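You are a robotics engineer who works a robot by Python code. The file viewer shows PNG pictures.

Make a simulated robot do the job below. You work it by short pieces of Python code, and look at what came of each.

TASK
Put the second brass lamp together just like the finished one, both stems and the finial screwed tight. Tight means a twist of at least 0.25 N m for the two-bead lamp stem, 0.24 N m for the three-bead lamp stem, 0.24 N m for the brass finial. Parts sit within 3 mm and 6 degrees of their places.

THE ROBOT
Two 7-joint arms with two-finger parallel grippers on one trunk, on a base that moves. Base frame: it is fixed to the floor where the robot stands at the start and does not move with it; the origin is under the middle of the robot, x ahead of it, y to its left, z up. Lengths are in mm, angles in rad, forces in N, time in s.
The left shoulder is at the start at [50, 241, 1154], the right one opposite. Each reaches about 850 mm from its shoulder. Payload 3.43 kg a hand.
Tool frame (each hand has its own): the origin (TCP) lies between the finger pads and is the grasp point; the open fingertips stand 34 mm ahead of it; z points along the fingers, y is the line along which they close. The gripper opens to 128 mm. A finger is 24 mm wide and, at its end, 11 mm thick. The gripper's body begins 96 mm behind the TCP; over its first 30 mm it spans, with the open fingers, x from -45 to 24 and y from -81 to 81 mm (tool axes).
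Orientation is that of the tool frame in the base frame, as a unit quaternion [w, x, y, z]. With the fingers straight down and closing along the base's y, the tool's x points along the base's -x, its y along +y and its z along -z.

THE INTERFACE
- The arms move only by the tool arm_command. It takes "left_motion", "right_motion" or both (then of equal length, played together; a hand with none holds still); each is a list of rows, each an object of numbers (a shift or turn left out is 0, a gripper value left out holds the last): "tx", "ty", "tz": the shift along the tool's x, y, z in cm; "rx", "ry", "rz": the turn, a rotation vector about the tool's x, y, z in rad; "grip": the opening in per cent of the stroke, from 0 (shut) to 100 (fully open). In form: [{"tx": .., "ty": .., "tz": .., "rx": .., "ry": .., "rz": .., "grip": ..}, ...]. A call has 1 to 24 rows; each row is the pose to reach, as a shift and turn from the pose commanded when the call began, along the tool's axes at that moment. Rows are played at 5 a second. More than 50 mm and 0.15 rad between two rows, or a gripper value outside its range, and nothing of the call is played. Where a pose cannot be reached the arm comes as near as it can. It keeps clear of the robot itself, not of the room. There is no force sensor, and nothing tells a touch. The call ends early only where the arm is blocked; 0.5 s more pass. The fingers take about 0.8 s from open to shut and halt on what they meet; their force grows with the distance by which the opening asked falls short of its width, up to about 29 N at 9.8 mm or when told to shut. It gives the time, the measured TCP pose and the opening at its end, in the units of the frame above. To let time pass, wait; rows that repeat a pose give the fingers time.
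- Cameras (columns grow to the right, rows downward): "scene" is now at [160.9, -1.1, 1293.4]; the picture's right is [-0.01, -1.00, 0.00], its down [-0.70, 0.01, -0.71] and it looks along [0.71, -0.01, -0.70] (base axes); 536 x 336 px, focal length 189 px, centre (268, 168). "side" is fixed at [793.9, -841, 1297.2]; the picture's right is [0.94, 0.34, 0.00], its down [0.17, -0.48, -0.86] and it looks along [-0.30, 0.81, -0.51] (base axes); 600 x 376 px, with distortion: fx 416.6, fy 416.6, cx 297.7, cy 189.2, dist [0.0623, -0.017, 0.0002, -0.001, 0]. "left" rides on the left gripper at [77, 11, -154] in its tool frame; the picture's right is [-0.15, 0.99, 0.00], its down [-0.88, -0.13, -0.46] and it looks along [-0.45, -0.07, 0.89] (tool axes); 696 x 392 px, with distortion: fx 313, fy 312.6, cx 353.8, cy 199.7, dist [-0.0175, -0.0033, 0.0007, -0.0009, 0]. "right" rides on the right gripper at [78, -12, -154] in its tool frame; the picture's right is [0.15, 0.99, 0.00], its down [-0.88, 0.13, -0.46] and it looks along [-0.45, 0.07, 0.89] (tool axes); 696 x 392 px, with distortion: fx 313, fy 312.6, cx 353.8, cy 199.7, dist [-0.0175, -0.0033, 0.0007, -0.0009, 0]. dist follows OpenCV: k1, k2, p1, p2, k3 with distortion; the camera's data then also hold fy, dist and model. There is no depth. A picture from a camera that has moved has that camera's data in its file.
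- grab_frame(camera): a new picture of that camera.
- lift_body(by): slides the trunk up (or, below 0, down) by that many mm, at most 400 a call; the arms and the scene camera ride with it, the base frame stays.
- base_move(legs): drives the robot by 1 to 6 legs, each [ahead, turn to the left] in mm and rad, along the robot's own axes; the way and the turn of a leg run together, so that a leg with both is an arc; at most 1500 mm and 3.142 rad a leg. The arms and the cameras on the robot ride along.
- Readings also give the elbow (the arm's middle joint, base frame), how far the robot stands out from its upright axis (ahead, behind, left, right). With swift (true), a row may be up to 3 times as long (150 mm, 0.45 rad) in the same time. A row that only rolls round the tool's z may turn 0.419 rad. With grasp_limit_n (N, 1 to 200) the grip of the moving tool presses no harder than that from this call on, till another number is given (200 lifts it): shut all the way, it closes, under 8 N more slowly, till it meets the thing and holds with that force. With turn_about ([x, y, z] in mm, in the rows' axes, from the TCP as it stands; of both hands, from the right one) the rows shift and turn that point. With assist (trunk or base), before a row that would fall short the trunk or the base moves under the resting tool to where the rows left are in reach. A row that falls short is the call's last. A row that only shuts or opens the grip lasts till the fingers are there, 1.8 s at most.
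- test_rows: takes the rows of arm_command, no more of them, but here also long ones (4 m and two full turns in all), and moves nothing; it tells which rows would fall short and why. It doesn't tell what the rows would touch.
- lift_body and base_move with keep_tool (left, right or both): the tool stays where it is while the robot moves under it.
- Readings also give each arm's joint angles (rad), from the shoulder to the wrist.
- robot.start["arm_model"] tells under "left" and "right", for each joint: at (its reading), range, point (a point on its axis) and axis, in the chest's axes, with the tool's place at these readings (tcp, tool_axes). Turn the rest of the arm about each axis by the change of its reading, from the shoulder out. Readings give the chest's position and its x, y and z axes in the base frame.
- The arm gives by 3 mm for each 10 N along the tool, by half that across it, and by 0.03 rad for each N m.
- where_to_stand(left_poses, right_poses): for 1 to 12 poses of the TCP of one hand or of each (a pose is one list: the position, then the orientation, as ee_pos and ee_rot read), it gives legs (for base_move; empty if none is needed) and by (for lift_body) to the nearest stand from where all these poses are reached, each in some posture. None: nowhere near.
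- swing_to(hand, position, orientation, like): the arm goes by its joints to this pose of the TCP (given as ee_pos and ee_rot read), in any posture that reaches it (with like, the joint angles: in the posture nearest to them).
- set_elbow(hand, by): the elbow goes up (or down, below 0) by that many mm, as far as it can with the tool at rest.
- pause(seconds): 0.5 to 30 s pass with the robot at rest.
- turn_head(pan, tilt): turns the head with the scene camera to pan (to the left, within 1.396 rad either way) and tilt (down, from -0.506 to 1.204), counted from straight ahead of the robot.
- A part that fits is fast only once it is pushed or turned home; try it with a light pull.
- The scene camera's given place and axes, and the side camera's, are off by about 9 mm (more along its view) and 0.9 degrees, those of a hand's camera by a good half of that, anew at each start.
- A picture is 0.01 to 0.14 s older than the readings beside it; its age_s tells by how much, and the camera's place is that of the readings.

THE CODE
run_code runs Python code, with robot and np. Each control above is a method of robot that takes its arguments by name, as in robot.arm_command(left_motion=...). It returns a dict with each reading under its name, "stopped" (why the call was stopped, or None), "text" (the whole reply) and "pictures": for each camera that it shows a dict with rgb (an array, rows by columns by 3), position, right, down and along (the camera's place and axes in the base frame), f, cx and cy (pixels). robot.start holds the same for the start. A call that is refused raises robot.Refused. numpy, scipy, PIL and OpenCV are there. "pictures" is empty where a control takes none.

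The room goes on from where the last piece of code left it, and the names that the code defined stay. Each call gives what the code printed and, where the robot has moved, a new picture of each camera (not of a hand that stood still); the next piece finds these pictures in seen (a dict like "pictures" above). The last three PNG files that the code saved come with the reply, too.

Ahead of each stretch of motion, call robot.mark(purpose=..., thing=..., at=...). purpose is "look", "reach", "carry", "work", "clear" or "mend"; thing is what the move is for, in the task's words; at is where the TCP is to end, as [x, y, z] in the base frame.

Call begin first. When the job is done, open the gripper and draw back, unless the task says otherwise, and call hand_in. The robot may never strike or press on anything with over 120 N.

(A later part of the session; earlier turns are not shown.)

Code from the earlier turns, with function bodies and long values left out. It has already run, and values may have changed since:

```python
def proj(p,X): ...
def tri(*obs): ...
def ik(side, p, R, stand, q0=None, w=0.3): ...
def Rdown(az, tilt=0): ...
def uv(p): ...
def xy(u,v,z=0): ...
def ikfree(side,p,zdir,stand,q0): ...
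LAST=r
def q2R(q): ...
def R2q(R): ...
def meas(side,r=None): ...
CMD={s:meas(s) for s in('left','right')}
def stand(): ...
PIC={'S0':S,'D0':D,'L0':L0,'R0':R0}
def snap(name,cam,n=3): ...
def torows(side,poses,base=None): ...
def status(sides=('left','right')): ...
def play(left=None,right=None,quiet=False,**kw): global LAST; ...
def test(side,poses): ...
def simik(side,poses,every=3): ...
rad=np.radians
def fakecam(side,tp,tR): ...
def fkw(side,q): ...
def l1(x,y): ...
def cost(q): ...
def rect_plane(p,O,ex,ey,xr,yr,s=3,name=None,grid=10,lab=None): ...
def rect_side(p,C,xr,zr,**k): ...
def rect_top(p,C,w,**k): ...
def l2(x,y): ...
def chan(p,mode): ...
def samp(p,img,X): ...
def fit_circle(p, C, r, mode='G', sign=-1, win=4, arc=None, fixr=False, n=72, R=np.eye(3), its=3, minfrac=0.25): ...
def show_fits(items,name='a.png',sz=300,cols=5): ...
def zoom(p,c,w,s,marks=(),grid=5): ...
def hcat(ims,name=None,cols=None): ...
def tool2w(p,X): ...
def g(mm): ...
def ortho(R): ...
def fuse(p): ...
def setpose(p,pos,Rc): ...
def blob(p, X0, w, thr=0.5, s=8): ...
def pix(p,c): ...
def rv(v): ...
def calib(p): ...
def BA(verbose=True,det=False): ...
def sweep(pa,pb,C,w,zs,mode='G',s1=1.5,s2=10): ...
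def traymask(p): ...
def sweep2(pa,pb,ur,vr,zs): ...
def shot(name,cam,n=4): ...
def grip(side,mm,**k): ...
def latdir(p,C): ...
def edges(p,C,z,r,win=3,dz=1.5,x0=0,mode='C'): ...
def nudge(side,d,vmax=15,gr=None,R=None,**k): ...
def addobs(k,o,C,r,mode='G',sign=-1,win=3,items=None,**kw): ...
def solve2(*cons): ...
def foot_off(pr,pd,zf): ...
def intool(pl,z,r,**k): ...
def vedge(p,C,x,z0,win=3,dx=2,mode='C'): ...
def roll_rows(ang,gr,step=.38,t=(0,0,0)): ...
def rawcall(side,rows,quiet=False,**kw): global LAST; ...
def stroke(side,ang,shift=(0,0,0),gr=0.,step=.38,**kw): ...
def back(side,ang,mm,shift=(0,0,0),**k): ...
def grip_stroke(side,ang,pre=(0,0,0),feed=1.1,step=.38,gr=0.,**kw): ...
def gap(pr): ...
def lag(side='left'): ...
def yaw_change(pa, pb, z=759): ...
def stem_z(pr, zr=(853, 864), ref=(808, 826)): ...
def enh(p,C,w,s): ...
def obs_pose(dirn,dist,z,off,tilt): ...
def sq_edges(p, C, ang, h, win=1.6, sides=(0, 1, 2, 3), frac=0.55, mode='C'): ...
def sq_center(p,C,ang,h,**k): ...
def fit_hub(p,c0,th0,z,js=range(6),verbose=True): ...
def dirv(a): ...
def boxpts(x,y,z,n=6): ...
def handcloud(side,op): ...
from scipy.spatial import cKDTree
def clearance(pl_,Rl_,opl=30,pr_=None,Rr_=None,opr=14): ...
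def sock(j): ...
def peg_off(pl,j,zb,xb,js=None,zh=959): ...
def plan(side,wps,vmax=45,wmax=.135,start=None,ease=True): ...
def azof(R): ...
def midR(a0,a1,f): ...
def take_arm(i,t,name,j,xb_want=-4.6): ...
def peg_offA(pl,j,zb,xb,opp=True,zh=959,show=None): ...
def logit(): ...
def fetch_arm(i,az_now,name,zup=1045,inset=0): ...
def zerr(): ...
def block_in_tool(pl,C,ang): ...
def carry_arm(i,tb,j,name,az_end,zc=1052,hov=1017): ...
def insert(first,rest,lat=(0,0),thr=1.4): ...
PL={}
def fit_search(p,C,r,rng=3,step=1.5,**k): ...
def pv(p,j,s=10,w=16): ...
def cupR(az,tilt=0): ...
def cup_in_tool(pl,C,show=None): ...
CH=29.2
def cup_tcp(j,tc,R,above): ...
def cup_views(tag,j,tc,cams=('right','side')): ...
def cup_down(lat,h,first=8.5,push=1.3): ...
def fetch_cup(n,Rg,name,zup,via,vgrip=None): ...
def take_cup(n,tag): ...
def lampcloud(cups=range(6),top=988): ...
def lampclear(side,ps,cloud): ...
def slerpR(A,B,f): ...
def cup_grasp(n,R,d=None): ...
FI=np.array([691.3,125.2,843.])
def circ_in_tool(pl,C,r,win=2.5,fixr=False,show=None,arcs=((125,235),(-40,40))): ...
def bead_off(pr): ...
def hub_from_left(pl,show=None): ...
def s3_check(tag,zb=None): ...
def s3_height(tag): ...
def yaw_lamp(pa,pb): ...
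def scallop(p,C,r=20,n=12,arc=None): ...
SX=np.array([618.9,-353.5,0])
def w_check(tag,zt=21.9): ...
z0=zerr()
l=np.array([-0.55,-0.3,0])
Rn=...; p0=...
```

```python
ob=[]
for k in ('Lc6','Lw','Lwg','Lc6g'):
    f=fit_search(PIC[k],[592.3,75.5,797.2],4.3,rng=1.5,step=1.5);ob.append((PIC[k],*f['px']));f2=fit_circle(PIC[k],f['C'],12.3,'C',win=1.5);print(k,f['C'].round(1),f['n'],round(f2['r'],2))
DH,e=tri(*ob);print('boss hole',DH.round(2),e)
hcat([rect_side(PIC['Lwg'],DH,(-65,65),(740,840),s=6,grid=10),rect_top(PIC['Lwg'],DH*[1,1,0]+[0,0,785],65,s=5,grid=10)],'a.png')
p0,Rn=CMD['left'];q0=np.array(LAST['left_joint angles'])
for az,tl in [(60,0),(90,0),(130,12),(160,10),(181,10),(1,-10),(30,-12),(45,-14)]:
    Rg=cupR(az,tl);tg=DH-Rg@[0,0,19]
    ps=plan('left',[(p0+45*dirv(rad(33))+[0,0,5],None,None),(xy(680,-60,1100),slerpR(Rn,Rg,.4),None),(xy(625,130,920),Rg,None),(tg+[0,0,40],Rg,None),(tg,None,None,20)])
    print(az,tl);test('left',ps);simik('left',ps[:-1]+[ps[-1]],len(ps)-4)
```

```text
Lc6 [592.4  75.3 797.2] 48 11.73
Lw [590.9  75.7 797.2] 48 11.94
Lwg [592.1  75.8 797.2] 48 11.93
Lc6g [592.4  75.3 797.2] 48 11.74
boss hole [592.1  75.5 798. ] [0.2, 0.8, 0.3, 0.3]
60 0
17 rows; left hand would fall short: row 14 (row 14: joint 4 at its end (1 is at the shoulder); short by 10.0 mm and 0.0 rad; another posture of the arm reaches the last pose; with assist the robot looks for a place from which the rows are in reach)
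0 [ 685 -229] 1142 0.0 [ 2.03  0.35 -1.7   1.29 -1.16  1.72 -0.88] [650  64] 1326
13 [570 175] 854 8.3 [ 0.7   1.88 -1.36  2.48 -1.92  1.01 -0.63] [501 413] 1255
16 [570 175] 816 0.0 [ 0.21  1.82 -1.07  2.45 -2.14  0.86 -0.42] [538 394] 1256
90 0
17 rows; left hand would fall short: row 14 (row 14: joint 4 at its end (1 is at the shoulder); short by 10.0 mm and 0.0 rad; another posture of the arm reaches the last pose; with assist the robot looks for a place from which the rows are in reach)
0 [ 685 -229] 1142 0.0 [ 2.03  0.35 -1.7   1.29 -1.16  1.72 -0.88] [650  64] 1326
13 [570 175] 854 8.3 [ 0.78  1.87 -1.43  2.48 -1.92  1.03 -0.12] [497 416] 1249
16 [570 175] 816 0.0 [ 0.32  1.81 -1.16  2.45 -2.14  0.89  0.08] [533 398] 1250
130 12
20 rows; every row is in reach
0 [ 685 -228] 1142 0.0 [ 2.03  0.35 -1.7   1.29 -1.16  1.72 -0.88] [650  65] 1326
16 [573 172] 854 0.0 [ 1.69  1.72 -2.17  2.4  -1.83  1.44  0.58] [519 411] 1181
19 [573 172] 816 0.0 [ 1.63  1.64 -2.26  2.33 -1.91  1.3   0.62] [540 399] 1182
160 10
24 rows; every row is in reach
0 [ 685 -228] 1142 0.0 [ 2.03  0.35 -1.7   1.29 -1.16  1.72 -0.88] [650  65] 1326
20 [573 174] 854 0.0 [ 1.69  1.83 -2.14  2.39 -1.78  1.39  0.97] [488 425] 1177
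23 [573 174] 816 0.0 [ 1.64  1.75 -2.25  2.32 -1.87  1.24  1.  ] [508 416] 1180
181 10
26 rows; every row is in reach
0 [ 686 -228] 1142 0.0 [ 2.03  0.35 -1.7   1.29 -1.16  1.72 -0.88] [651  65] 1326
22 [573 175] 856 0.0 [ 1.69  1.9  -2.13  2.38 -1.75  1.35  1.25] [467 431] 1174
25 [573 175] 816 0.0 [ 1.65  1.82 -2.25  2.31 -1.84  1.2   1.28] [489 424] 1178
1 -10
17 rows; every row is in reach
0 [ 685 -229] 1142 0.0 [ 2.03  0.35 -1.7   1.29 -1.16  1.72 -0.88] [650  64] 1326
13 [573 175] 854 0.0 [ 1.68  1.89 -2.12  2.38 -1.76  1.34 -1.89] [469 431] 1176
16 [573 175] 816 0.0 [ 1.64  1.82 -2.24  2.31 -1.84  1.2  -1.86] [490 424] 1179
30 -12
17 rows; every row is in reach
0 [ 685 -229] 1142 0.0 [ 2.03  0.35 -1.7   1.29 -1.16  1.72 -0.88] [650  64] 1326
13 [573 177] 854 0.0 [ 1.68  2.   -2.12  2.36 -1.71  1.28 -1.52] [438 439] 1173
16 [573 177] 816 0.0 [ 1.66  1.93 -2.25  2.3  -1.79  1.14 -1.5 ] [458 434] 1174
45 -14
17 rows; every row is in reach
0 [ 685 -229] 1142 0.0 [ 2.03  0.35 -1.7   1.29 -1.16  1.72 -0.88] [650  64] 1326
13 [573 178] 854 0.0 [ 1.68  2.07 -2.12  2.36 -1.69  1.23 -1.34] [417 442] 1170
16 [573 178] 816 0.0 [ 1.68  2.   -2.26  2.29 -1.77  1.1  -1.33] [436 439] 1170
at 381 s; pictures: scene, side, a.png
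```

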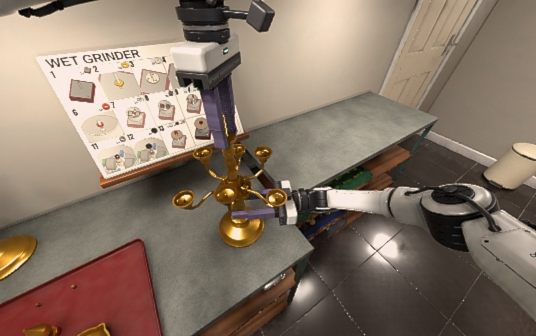

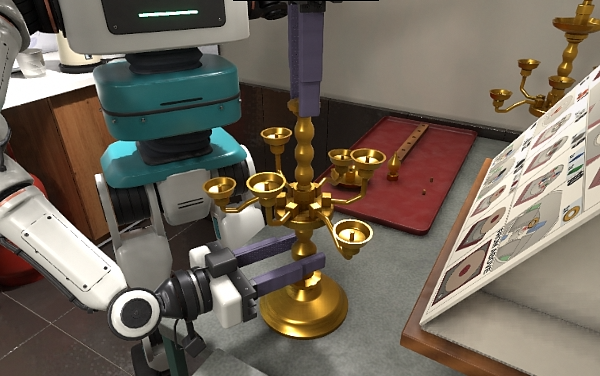

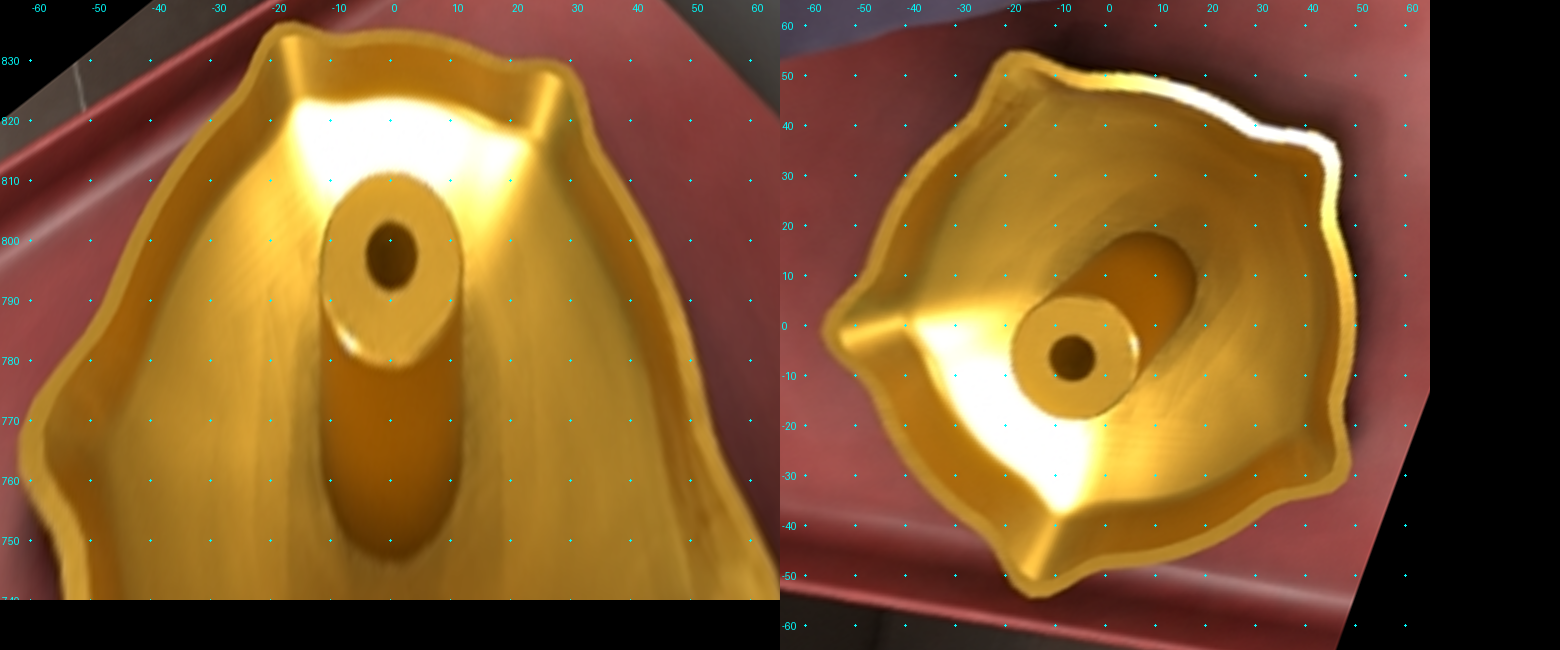

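```python
DH[2]=797.7;p0,Rn=CMD['left'];RD=cupR(30,-12);tg=DH+[0,0,-10]-RD@np.array([0,0,25.])
robot.mark(purpose='clear',thing='small scalloped ring',at=(p0+45*dirv(rad(33))+[0,0,8]).tolist())
grip('left',52,quiet=True)
robot.mark(purpose='reach',thing='five-spout dish',at=tg.tolist())
ps=plan('left',[(p0+[0,0,6]+8*dirv(rad(33)),None,None,14),(p0+48*dirv(rad(33))+[0,0,8],None,None,26),(xy(690,-70,1115),slerpR(Rn,RD,.4),None),(xy(612,135,915),RD,g(42)),(tg+[0,0,48],None,g(38)),(tg+[0,0,18],None,None,22),(tg,None,None,9)])
test('left',ps);c_=lampclear('left',ps,lampcloud());print(c_,tg)
if min(c_)>20:
    play(left=ps)
    pl=shot('Ld','left');td,f=circ_in_tool(pl,DH,4.3,win=2,fixr=True,arcs=((0,360),),show='a.png')
```

```text
note None ["left joints allow a turn about the tool's z of: [2.094, -4.189]"]
19 rows; every row is in reach
[73, 76, 72, 62, 62, 84, 68, 58, 77, 110, 145, 163, 188, 215, 233, 235, 236, 237, 237] [596.6  78.1 812.2]
note None ["left joints allow a turn about the tool's z of: [1.396, -4.538]"]
left pos [597.5  77.6 813.2] uv [575.6 178.2] err [ 0.9 -0.5  1. ] rerr [ 0.002 -0.001 -0.001] open 38.0 q [1.569, 1.89, -2.199, 2.285, -1.785, 1.082, -1.489] elb [472. 430.] 1186.5
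t 386.1 chest [197.8, -76.7, 1197.2] base [198.0, -79.4, -0.735]
circle [592.2  75.5 797.7] 4.3 65 90 in tool [ 2.9  0.6 15.5]
at 386 s; pictures: scene, left, side, a.png
```

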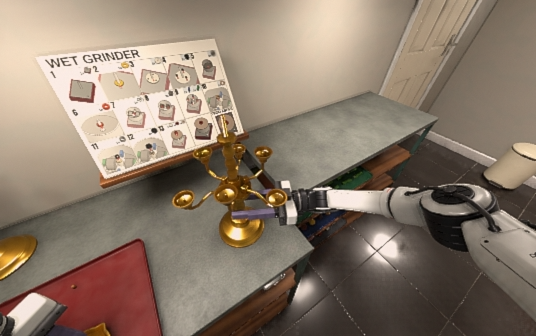

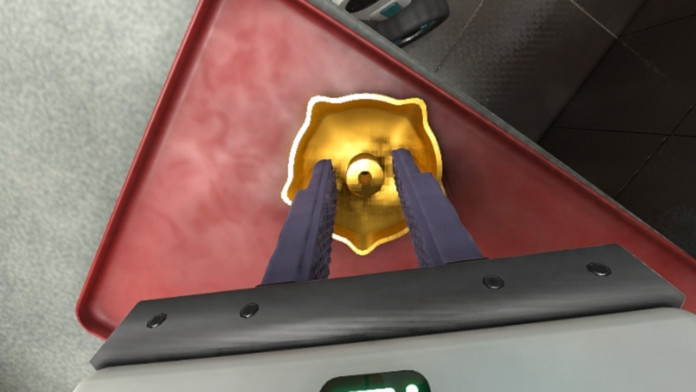

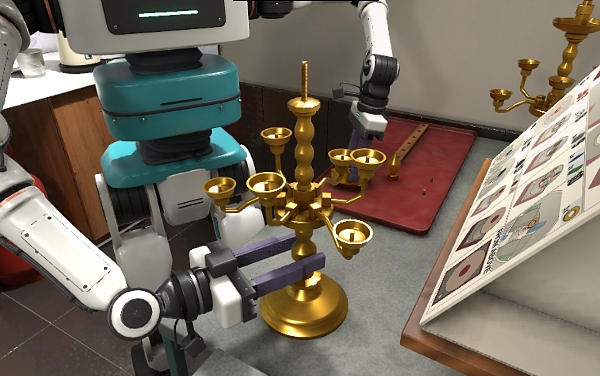

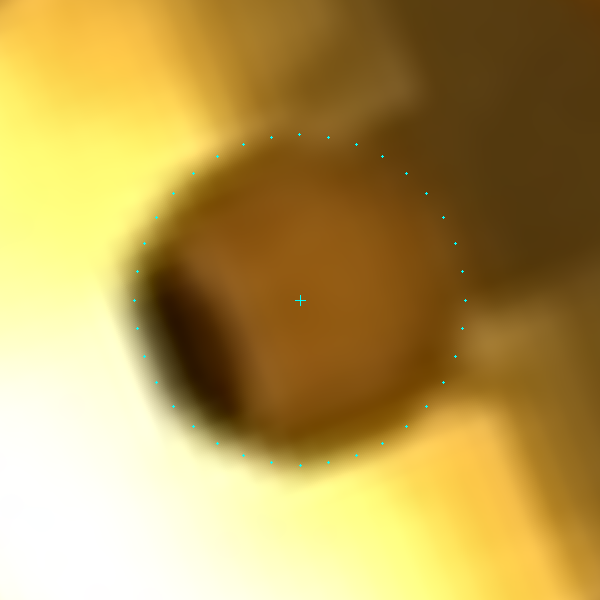

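```python
p0,Rn=CMD['left'];play(left=[(p0+Rn@[0,.3,0],Rn,0.)])
pl=shot('Ldg','left');td,f=circ_in_tool(pl,DH,4.3,win=1.5,fixr=True,arcs=((0,360),));td2,f2=circ_in_tool(pl,f['C'],11.95,win=1.5,fixr=True,arcs=((120,240),(-45,45)),show='a.png')
tp,tR=pl['best'];DUP=tR.T@np.array([0,0,1.]);DBOT=td-34.7*DUP;print('bottom in tool',DBOT)
p0,Rn=CMD['left'];RD2=cupR(82,-12);tg=SX+[0,0,1170.5]-RD2@DBOT
ps=plan('left',[(p0+[0,0,20],None,None,12),(p0+[0,0,55],None,None,30),(xy(615,120,950),slerpR(Rn,RD2,.15),None),(xy(668,-95,1215),slerpR(Rn,RD2,.9),None),(tg+[0,0,14],RD2,None,36),(tg+[0,0,6],None,None,8),(tg,None,None,3.5)],vmax=44)
test('left',ps);simik('left',ps,4)
T=cKDTree(np.vstack([lampcloud(top=1166)]+[[SX+[0,0,z]+r*dirv(a) for a in np.linspace(0,6.28,20)] for z,r in [(1030,13),(1050,13),(1075,13),(1110,21),(1135,4),(1150,4)]]+[[FI,FI-[0,0,35]]]))
dc=np.array([[r*np.cos(a),r*np.sin(a),z] for z,r in[(0,12),(4,30),(11,46),(22,58)] for a in np.linspace(0,6.28,40)])
print([int(T.query(dc+p+R@DBOT)[0].min()) for p,R,_ in ps])
```

```text
note None ["left joints allow a turn about the tool's z of: [1.396, -4.538]"]
left pos [597.2  78.3 812.3] uv [575.2 178.8] err [ 0.7 -0.   0.1] rerr [ 0.002 -0.001 -0.001] open 23.3 q [1.566, 1.892, -2.203, 2.285, -1.789, 1.077, -1.491] elb [468. 431.] 1185.8
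t 386.8 chest [197.8, -76.7, 1197.5] base [198.0, -79.5, -0.735]
circle [591.9  75.9 797.7] 4.3 64 90 in tool [ 2.6 -0.  14.8]
circle [592.1  75.9 797.7] 11.95 35 53 in tool [ 2.5 -0.1 14.8]
bottom in tool [-4.5 -0.  48.7]
22 rows; every row is in reach
0 [574 178] 817 0.0 [ 1.57  1.91 -2.19  2.3  -1.78  1.1  -1.49] [465 433] 1186
4 [599 142] 918 0.0 [ 1.7   1.89 -1.88  2.38 -1.53  1.42 -1.31] [475 430] 1181
8 [634  40] 1048 0.0 [ 1.93  1.47 -1.63  2.27 -1.22  1.61 -0.66] [584 367] 1214
12 [660 -66] 1179 0.0 [ 2.1   0.99 -1.51  1.89 -1.08  1.74 -0.15] [647 258] 1292
16 [ 669 -195] 1227 0.0 [ 2.12  0.54 -1.52  1.46 -1.12  1.73  0.01] [653 130] 1342
20 [ 669 -237] 1220 0.0 [ 2.1   0.42 -1.54  1.34 -1.15  1.7   0.03] [649  92] 1344
21 [ 669 -237] 1219 0.0 [ 2.1   0.42 -1.54  1.35 -1.15  1.69  0.03] [649  92] 1343
[56, 53, 55, 57, 79, 111, 140, 108, 87, 83, 94, 113, 102, 85, 55, 33, 18, 17, 14, 10, 9, 8]
at 387 s; pictures: scene, left, side, a.png
```

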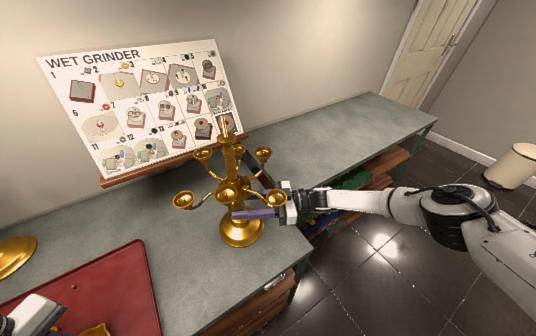

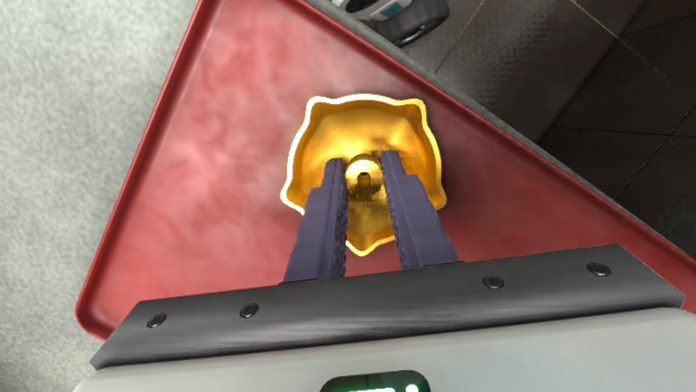

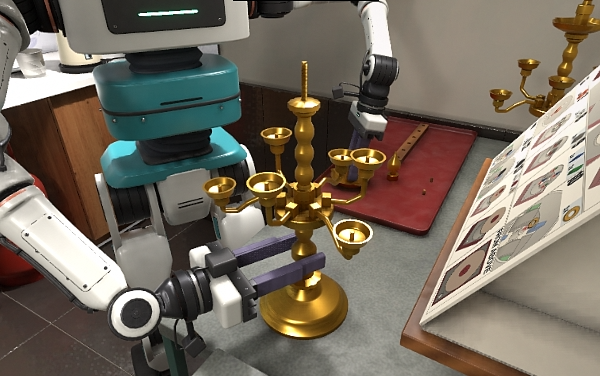

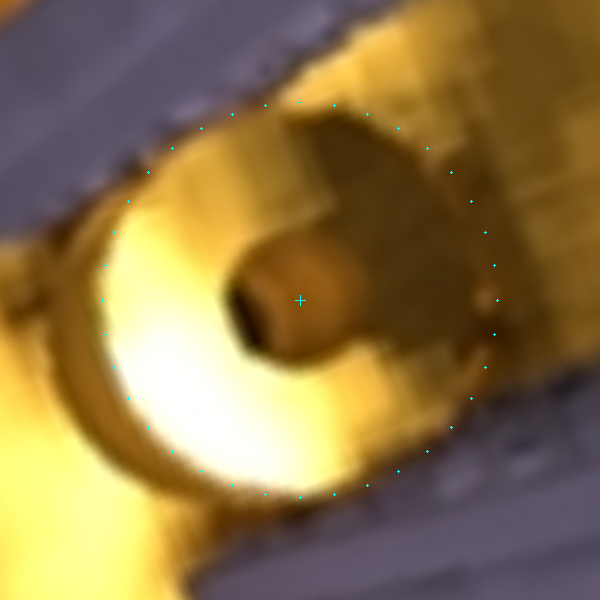

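```python
robot.mark(purpose='carry',thing='five-spout dish onto the stud',at=(tg-[0,0,52]).tolist())
play(left=ps)
def cupfits(pl):
    o={}
    for k in range(6):
        X=PL[k]+[0,0,CH];px=proj(pl,X)[0]
        if not(20<px[0]<676 and 5<px[1]<240): continue
        f=fit_circle(pl,X,24.3,'C',win=3,fixr=True,n=72)
        if f and f['n']>38: o[k]=f
    return o
def d_check(tag):
    pl=shot('L'+tag,'left');pd=shot('D'+tag,'side');tp,tR=pl['best']
    t,f=circ_in_tool(pl,tp+tR@td,4.3,win=1.5,fixr=True,arcs=((0,360),))
    B=tp+tR@DBOT;print('bottom-SX',(B-SX).round(2),'up',(tR@DUP).round(4))
    for k,f in cupfits(pl).items(): print(' cup',k,(f['C']-PL[k]-[0,0,CH]).round(2),f['n'])
    hcat([rect_side(pd,SX,(-65,65),(1100,1230),s=6,grid=5),zoom(pl,(365,175),95,4,grid=0)],'a.png');return pl,pd
pl,pd=d_check('dh')
for k in ('Lwh','Lwi','Lwj','Ls3u','Ls3s'): print(k,{j:(f['C']-PL[j]-[0,0,CH])[:2].round(1).tolist() for j,f in cupfits(PIC[k]).items()})
```

```text
note None ["left joints allow a turn about the tool's z of: [2.967, -3.316]"]
left pos [ 619.4 -347.3 1218.8] uv [ 669.5 -236.8] err [-0.3  0.6 -0.3] rerr [-0.004 -0.    -0.001] open 23.3 q [2.098, 0.424, -1.545, 1.344, -1.145, 1.693, 0.024] elb [649.  92.] 1342.1
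t 391.3 chest [198.3, -76.6, 1196.0] base [197.9, -79.5, -0.735]
circle [ 618.9 -353.3 1204.5] 4.3 90 90 in tool [ 2.9 -0.  14.8]
bottom-SX [   0.1    0.4 1169.8] up [-0.  0.  1.]
 cup 3 [-1.7  0.6  0. ] 47
 cup 4 [-1.3 -0.8  0. ] 62
 cup 5 [ 0.2 -0.9  0. ] 40
Lwh {1: [1.3, 1.7], 2: [-0.7, 1.0], 4: [-0.5, -0.5]}
Lwi {1: [0.9, 0.5], 2: [-0.9, 0.2], 4: [-1.0, -1.4]}
Lwj {1: [1.1, 0.6], 2: [-0.8, 0.2], 4: [-0.8, -1.3], 5: [0.6, -1.8]}
Ls3u {1: [1.4, 1.9], 2: [-0.6, 1.6], 3: [-0.3, 0.9]}
Ls3s {2: [-0.9, 1.8], 4: [0.3, 0.0]}
at 391 s; pictures: scene, left, side, a.png
```

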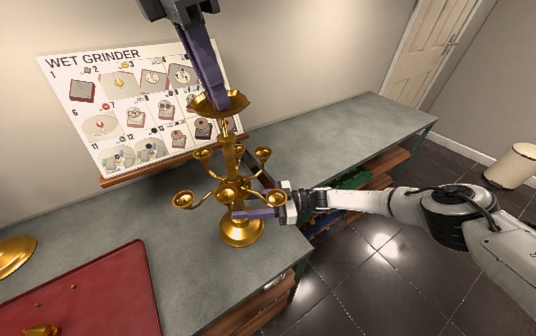

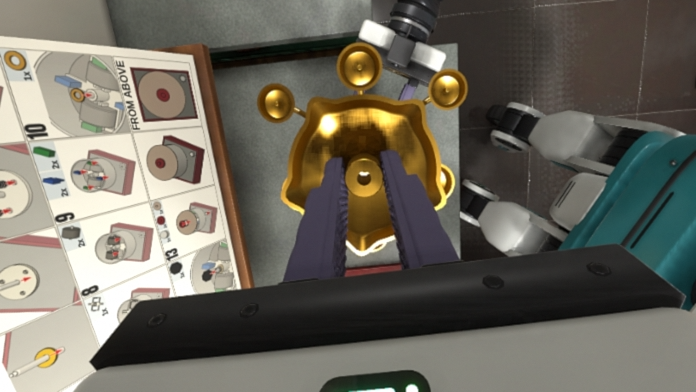

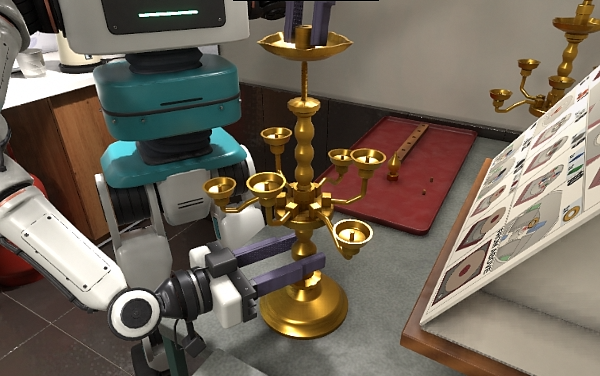

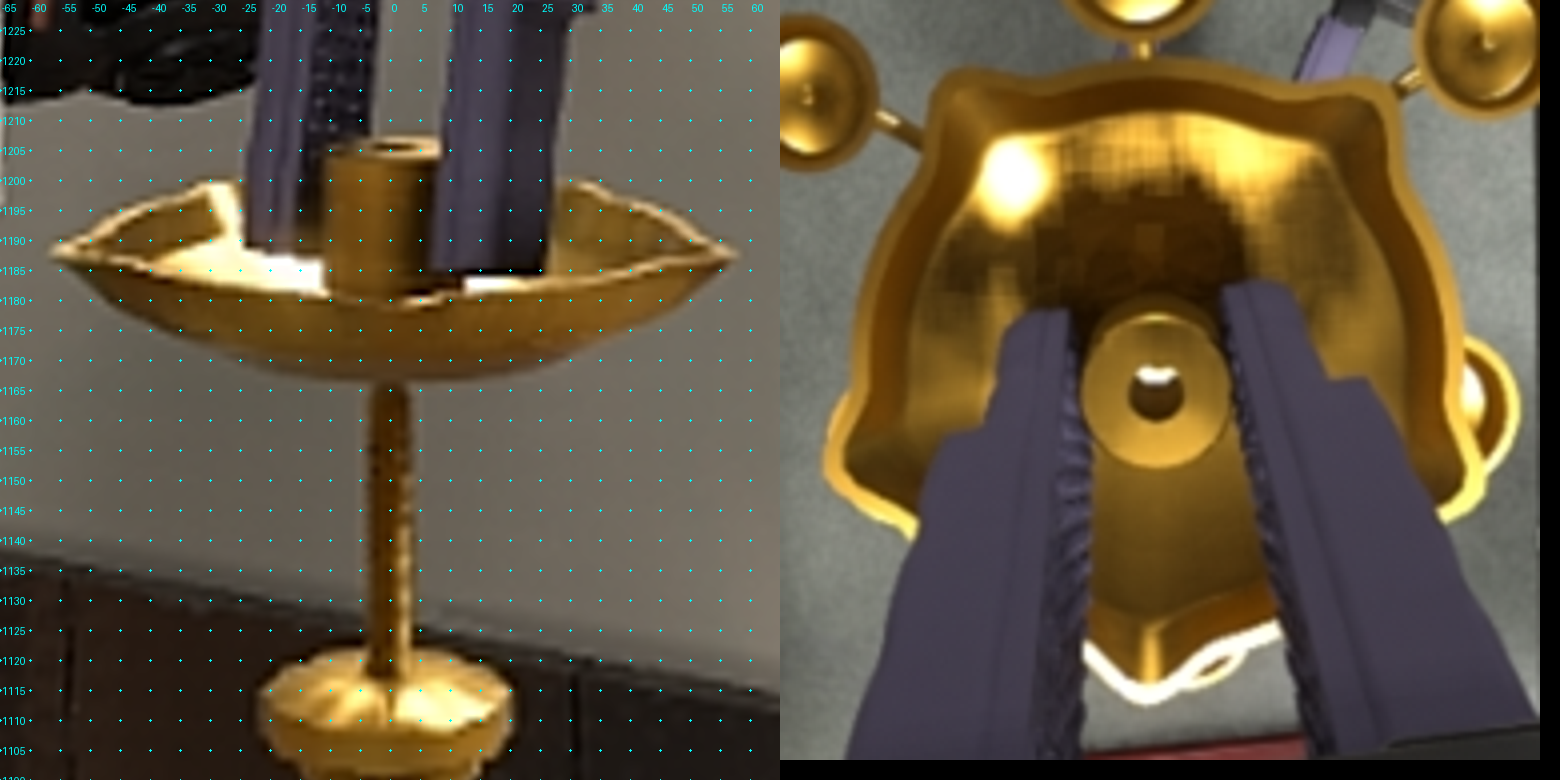

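```python
p0,Rn=CMD['left'];z0=zerr();l=np.array([-0.45,-0.25,0])
play(left=[(p0+l+[0,0,dz],Rn,0.) for dz in (-1,-2.8,-4.8,-7,-9.5,-11.5)]);print(z0,zerr())
pl,pd=d_check('di')
```

```text
note None ["left joints allow a turn about the tool's z of: [2.967, -3.316]"]
left pos [ 620.3 -348.1 1207.8] uv [ 670.5 -237.4] err [1.1 0.  0.2] rerr [-0.004 -0.     0.002] open 23.3 q [2.082, 0.436, -1.548, 1.375, -1.155, 1.672, 0.037] elb [649.  95.] 1338.5
t 392.8 chest [198.3, -76.5, 1196.0] base [197.9, -79.5, -0.735]
-0.3133526240312676 0.18664737596873238
circle [ 619.4 -353.6 1193.1] 4.3 90 90 in tool [ 2.9 -0.  14.8]
bottom-SX [   0.6   -0.  1158.4] up [-0.  0.  1.]
 cup 3 [-0.5  0.2  0. ] 46
 cup 4 [-0.6 -1.3  0. ] 53
 cup 5 [ 1.  -1.2  0. ] 40
at 393 s; pictures: scene, left, side, a.png
```

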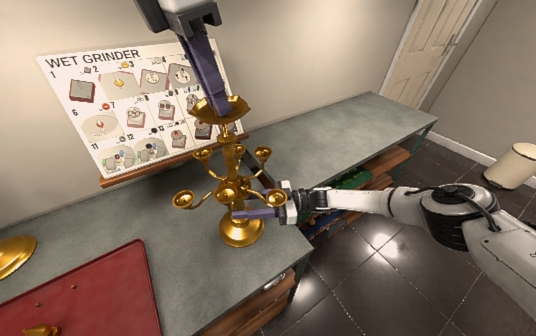

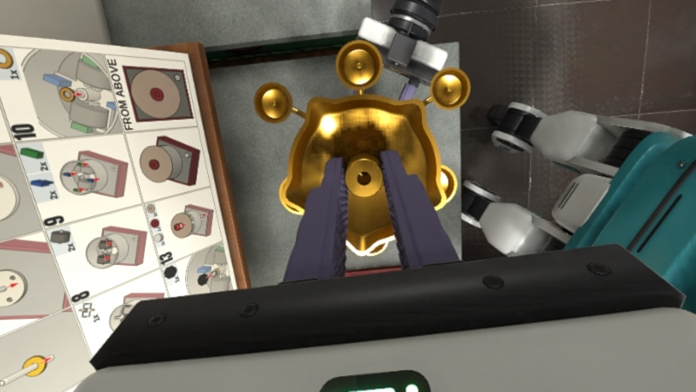

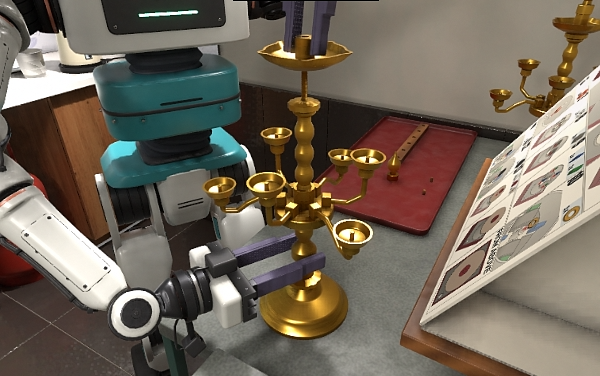

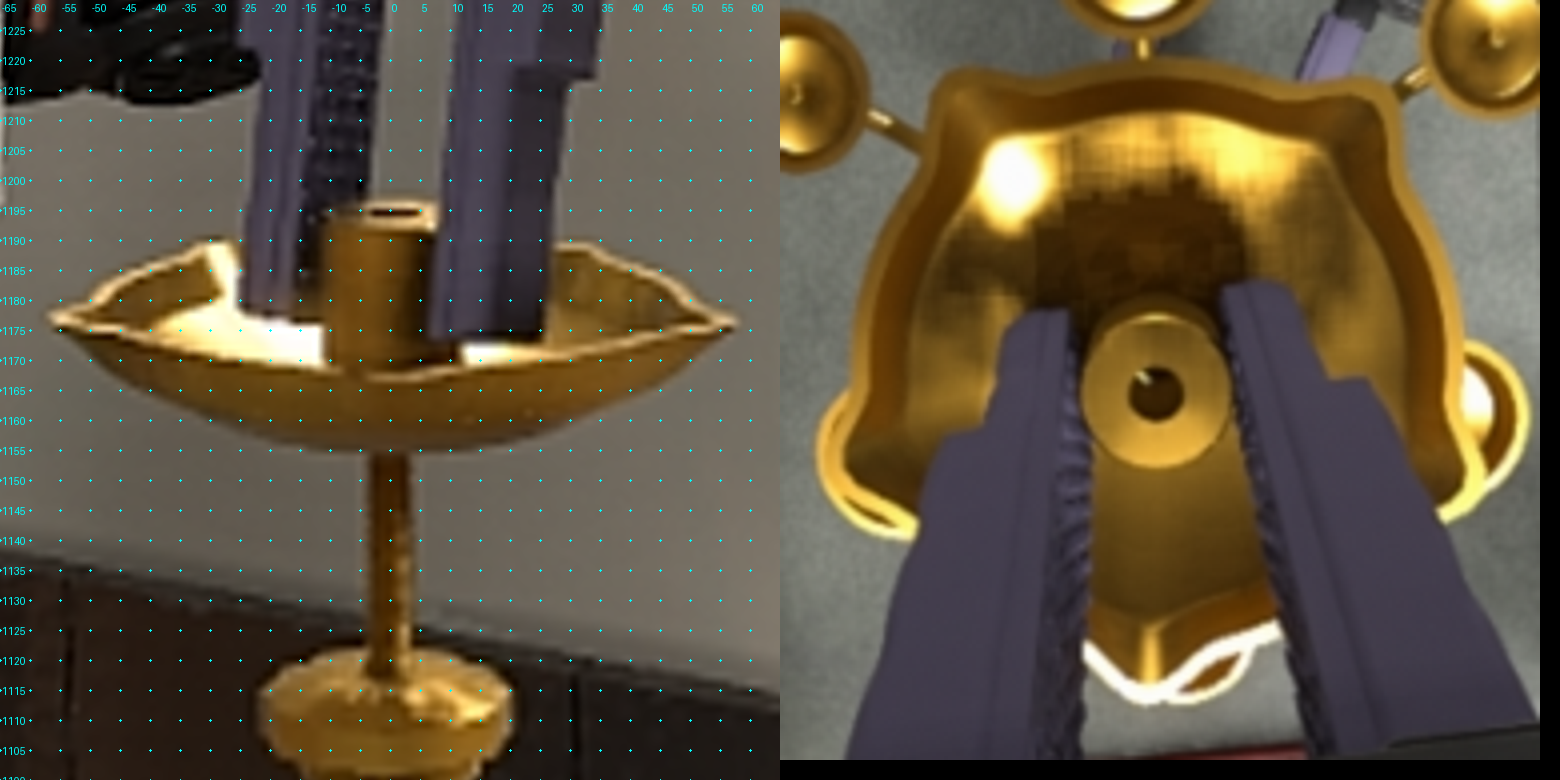

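```python
zs=LAST['left_ee_pos'][2];nudge('left',[-0.1,0,-19],vmax=6);print(zerr())
if zerr()<2:
    dz=40.2-(zs-LAST['left_ee_pos'][2])
    p0,Rn=CMD['left'];play(left=plan('left',[(p0+[0,0,-dz+5],None,None,7),(p0+[0,0,-dz-.8],None,None,3)]));print(zerr())
pl,pd=d_check('dj')
```

```text
note None ["left joints allow a turn about the tool's z of: [3.142, -3.316]"]
left pos [ 619.8 -348.2 1188.1] uv [ 670.  -237.6] err [ 0.7 -0.1 -0.5] rerr [-0.004 -0.     0.002] open 23.3 q [2.054, 0.454, -1.559, 1.426, -1.175, 1.635, 0.056] elb [655.  99.] 1330.9
t 394.1 chest [198.4, -76.5, 1196.0] base [198.0, -79.5, -0.735]
-0.5133526240313131
note None ["left joints allow a turn about the tool's z of: [3.142, -3.316]"]
left pos [ 620.  -348.  1167.1] uv [ 670.2 -237.4] err [ 0.9  0.1 -0.2] rerr [-0.004 -0.     0.002] open 23.3 q [2.021, 0.473, -1.571, 1.473, -1.199, 1.597, 0.072] elb [660. 104.] 1321.7
t 395.8 chest [198.3, -76.5, 1196.0] base [197.9, -79.5, -0.735]
-0.21335262403135857
circle [ 619.4 -352.7 1153. ] 4.3 64 90 in tool [ 1.  -0.2 14.4]
bottom-SX [   0.1   -1.  1118.3] up [0. 0. 1.]
 cup 2 [-0.4  0.1  0. ] 40
 cup 3 [-0.9 -0.4  0. ] 47
 cup 4 [-0.4 -1.7  0. ] 61
 cup 5 [ 0.8 -1.7  0. ] 42
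at 396 s; pictures: scene, left, side, a.png
```

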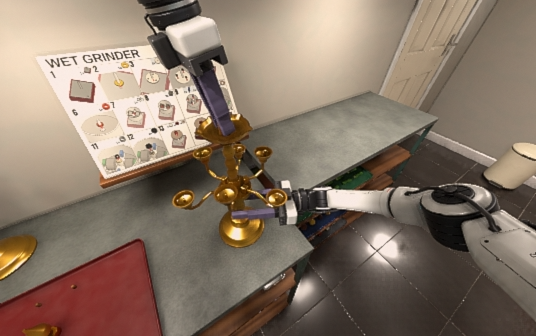

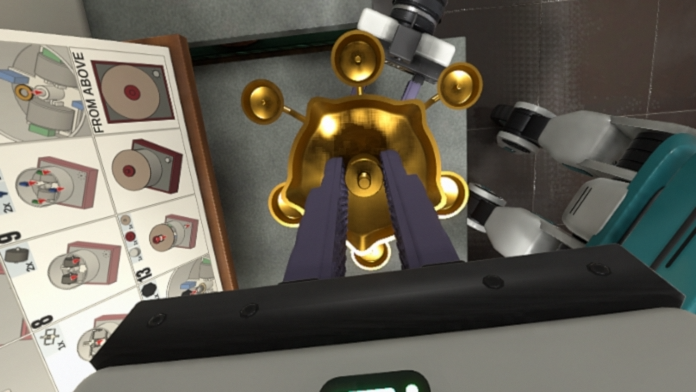

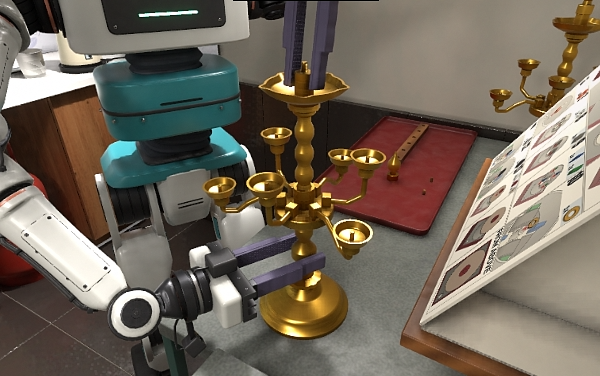

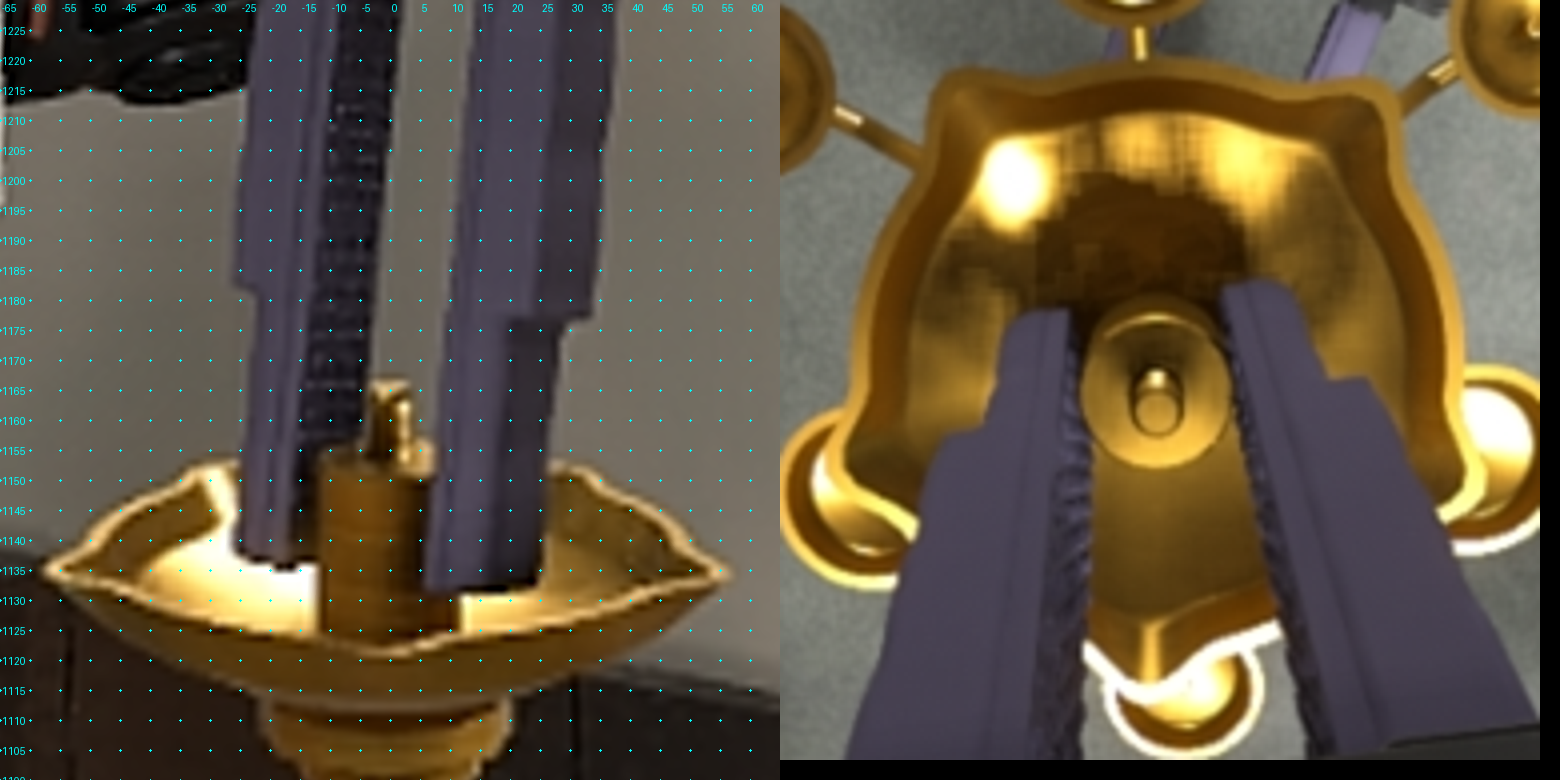

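```python
p0,Rn=CMD['left'];RF=Rdown(rad(238));tg=FI*[1,1,0]+[0,0,813.]
robot.mark(purpose='clear',thing='five-spout dish',at=(p0+[0,8,48]).tolist())
grip('left',38,quiet=True)
robot.mark(purpose='reach',thing='brass finial',at=tg.tolist())
ps=plan('left',[(p0+[0,2,20],None,None,16),(p0+[0,12,46],None,None,30),(xy(672,-110,1195),cupR(115,-6),None),(xy(668,150,985),cupR(210),g(48)),(tg+[0,0,90],RF,None),(tg+[0,0,25],None,None,30),(tg,None,g(45),12)],wmax=.14)
def topcloud():
    P=[lampcloud(top=1166)]+[[SX+[0,0,z]+r*dirv(a) for a in np.linspace(0,6.28,40)] for z,r in [(1030,13),(1050,13),(1075,13),(1110,21),(1125,35),(1140,58),(1153,12)]]
    return np.vstack(P)
test('left',ps);simik('left',ps,4);c_=lampclear('left',ps,topcloud());print(c_)
```

```text
note None ["left joints allow a turn about the tool's z of: [3.142, -3.316]"]
28 rows; every row is in reach
0 [ 669 -236] 1175 0.0 [ 2.03  0.47 -1.57  1.46 -1.19  1.61  0.07] [660 101] 1323
4 [ 669 -164] 1203 0.0 [ 2.12  0.62 -1.55  1.6  -1.15  1.74  0.38] [656 153] 1334
8 [671 -66] 1160 0.0 [ 2.12  0.9  -1.58  1.89 -1.17  1.79  0.91] [653 235] 1304
12 [670  18] 1090 0.0 [ 2.06  1.22 -1.65  2.14 -1.27  1.76  1.37] [625 316] 1253
16 [668 104] 1021 0.0 [ 1.97  1.56 -1.74  2.27 -1.43  1.73  1.7 ] [564 384] 1202
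20 [663 198] 941 0.0 [ 1.86  1.91 -1.87  2.28 -1.66  1.61  1.9 ] [472 430] 1166
24 [659 241] 836 0.0 [ 1.77  1.97 -2.16  2.16 -1.87  1.28  2.  ] [450 436] 1164
27 [659 241] 813 0.0 [ 1.76  1.93 -2.24  2.12 -1.9   1.19  2.02] [461 433] 1166
[3, 5, 16, 31, 31, 34, 49, 62, 81, 102, 109, 102, 103, 112, 125, 141, 162, 182, 190, 206, 227, 254, 274, 274, 274, 274, 275, 275]
at 397 s; pictures: scene, left, side
```

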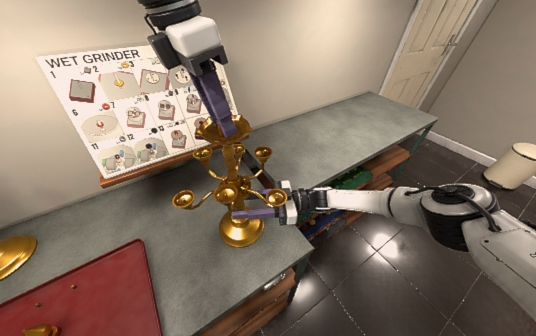

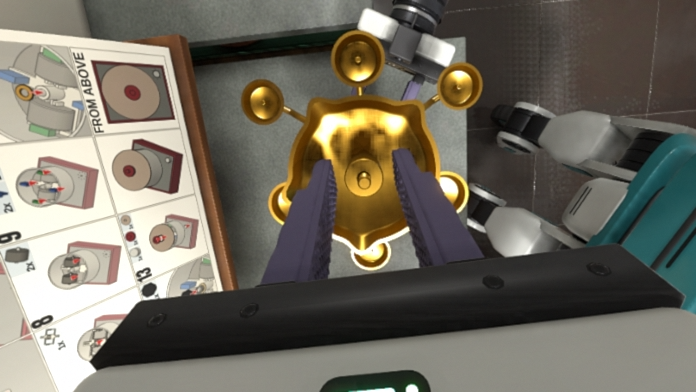

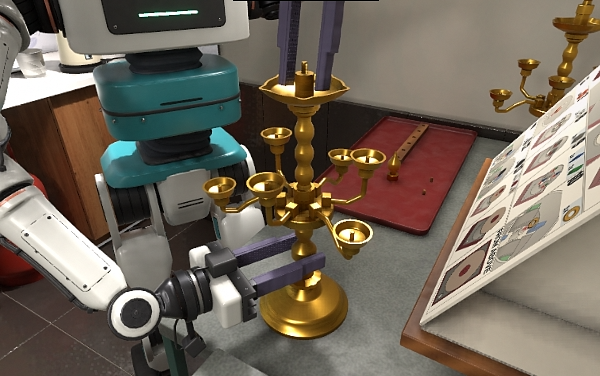

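```python
play(left=ps)
def fin_in_tool(pl,zb,show=None):
    tp,tR=pl['best'];az=np.degrees(azof(tR))
    ft=fit_search(pl,np.r_[(tp+tR@[0,0,tp[2]-zb-80])[:2],zb+80],1.9,rng=3,step=1.)
    fb=fit_circle(pl,np.r_[ft['C'][:2],zb+42],15.7,'C',win=2.2,arc=[(az+180-75,az+180+75)],fixr=True,n=120)
    a=tR.T@(ft['C']-tp);b=tR.T@(fb['C']-tp);print('tip',ft['C'].round(2),a.round(2),ft['n'],'belt',fb['C'].round(2),b.round(2),fb['n'],fb['tot'])
    if show: show_fits([(pl,ft,'tip'),(pl,fb,'belt')],show,sz=450)
    return a,b
pl=shot('Lf','left');a,b=fin_in_tool(pl,763,'a.png')
```

```text
note None ["left joints allow a turn about the tool's z of: [4.363, -1.571]"]
note None ["left joints allow a turn about the tool's z of: [5.061, -1.047]"]
left pos [692.  125.5 813.7] uv [660.5 241.5] err [0.7 0.3 0.7] rerr [0.004 0.005 0.003] open 45.6 q [1.826, 1.944, -2.286, 2.11, -1.913, 1.222, 2.012] elb [457. 434.] 1159.6
t 403.7 chest [197.4, -76.0, 1195.8] base [198.0, -79.5, -0.735]
tip [691.9 125.4 843. ] [  0.2  -0.3 -29.8] 46 belt [692.6 126.6 805. ] [ 1.6 -0.2  8.2] 43 50
at 404 s; pictures: scene, left, side, a.png
```

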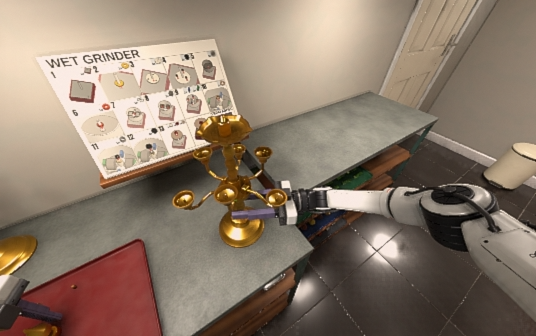

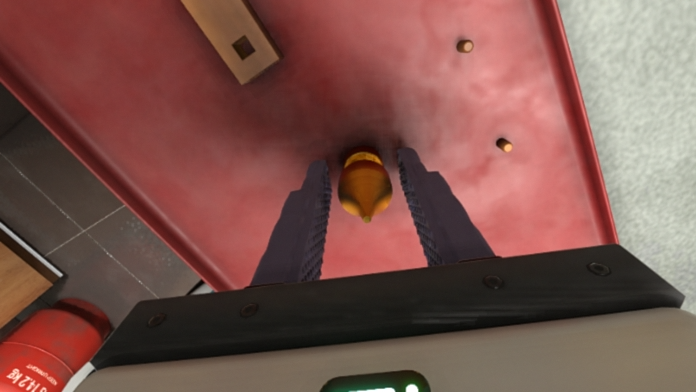

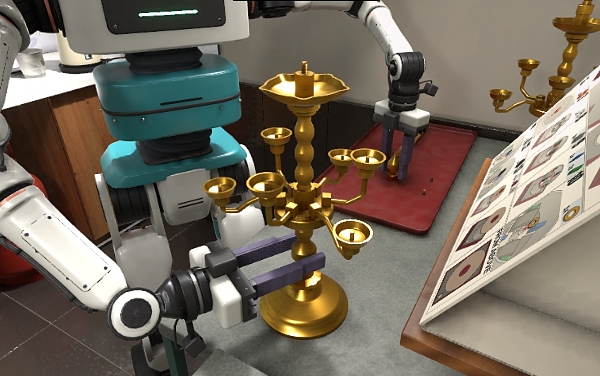

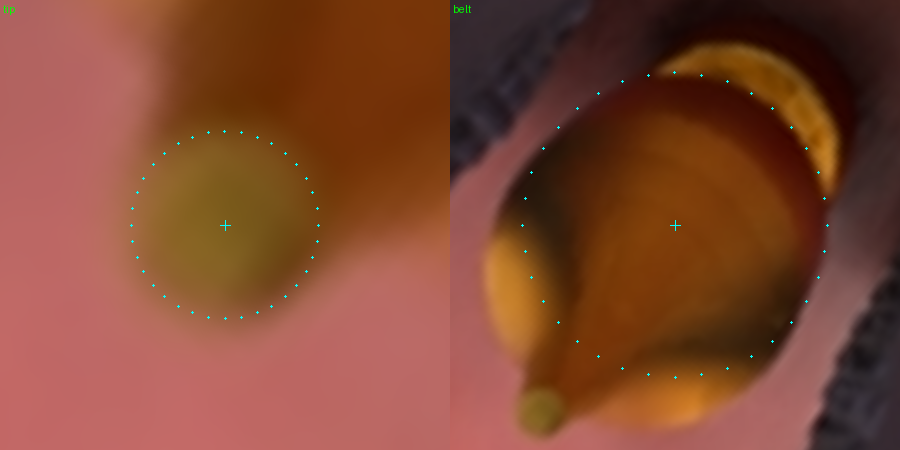

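```python
ob=[]
for k in ('Lc6','Lc6g','Lf'):
    f=fit_search(PIC[k],[691.6,125.3,843],1.95,rng=2,step=1.);ob.append((PIC[k],*f['px']));print(k,f['C'].round(1),f['n'])
FT,e=tri(*ob);print(FT.round(2),e)
p0,Rn=CMD['left'];play(left=[(p0,Rn,0.)])
pl=shot('Lfg','left');tp,tR=pl['best']
ft=fit_search(pl,FT,1.95,rng=2,step=1.);ff=fit_circle(pl,FT*[1,1,0]+[0,0,779],13.8,'G',sign=-1,win=2,arc=[(58-45,58+45)],fixr=True,n=120)
FTIP=tR.T@(ft['C']-tp);FFOOT=tR.T@(ff['C']-tp);FUP=tR.T@np.array([0,0,1.]);FBOT=FTIP-(FT[2]-763)*FUP;print(FTIP.round(2),FFOOT.round(2),ff['n'],FBOT.round(2))
show_fits([(pl,ft,'tip'),(pl,ff,'foot')],'a.png',sz=450)
```

```text
Lc6 [690.1 125.1 843. ] 48
Lc6g [690.1 125.1 843. ] 48
Lf [691.9 125.4 843. ] 46
[691.3 124.7 841.5] [0.0, 0.0, 0.0]
note None ["left joints allow a turn about the tool's z of: [5.061, -1.047]"]
left pos [691.9 125.6 813.7] uv [660.4 241.5] err [0.6 0.4 0.7] rerr [0.004 0.005 0.003] open 30.9 q [1.826, 1.946, -2.286, 2.11, -1.913, 1.222, 2.012] elb [457. 433.] 1157.0
t 404.8 chest [197.4, -75.9, 1195.8] base [197.9, -79.5, -0.735]
[ -0.7  -0.1 -28.2] [-0.4 -0.1 34.3] 28 [-0.8  0.2 50.3]
at 405 s; pictures: scene, left, side, a.png
```

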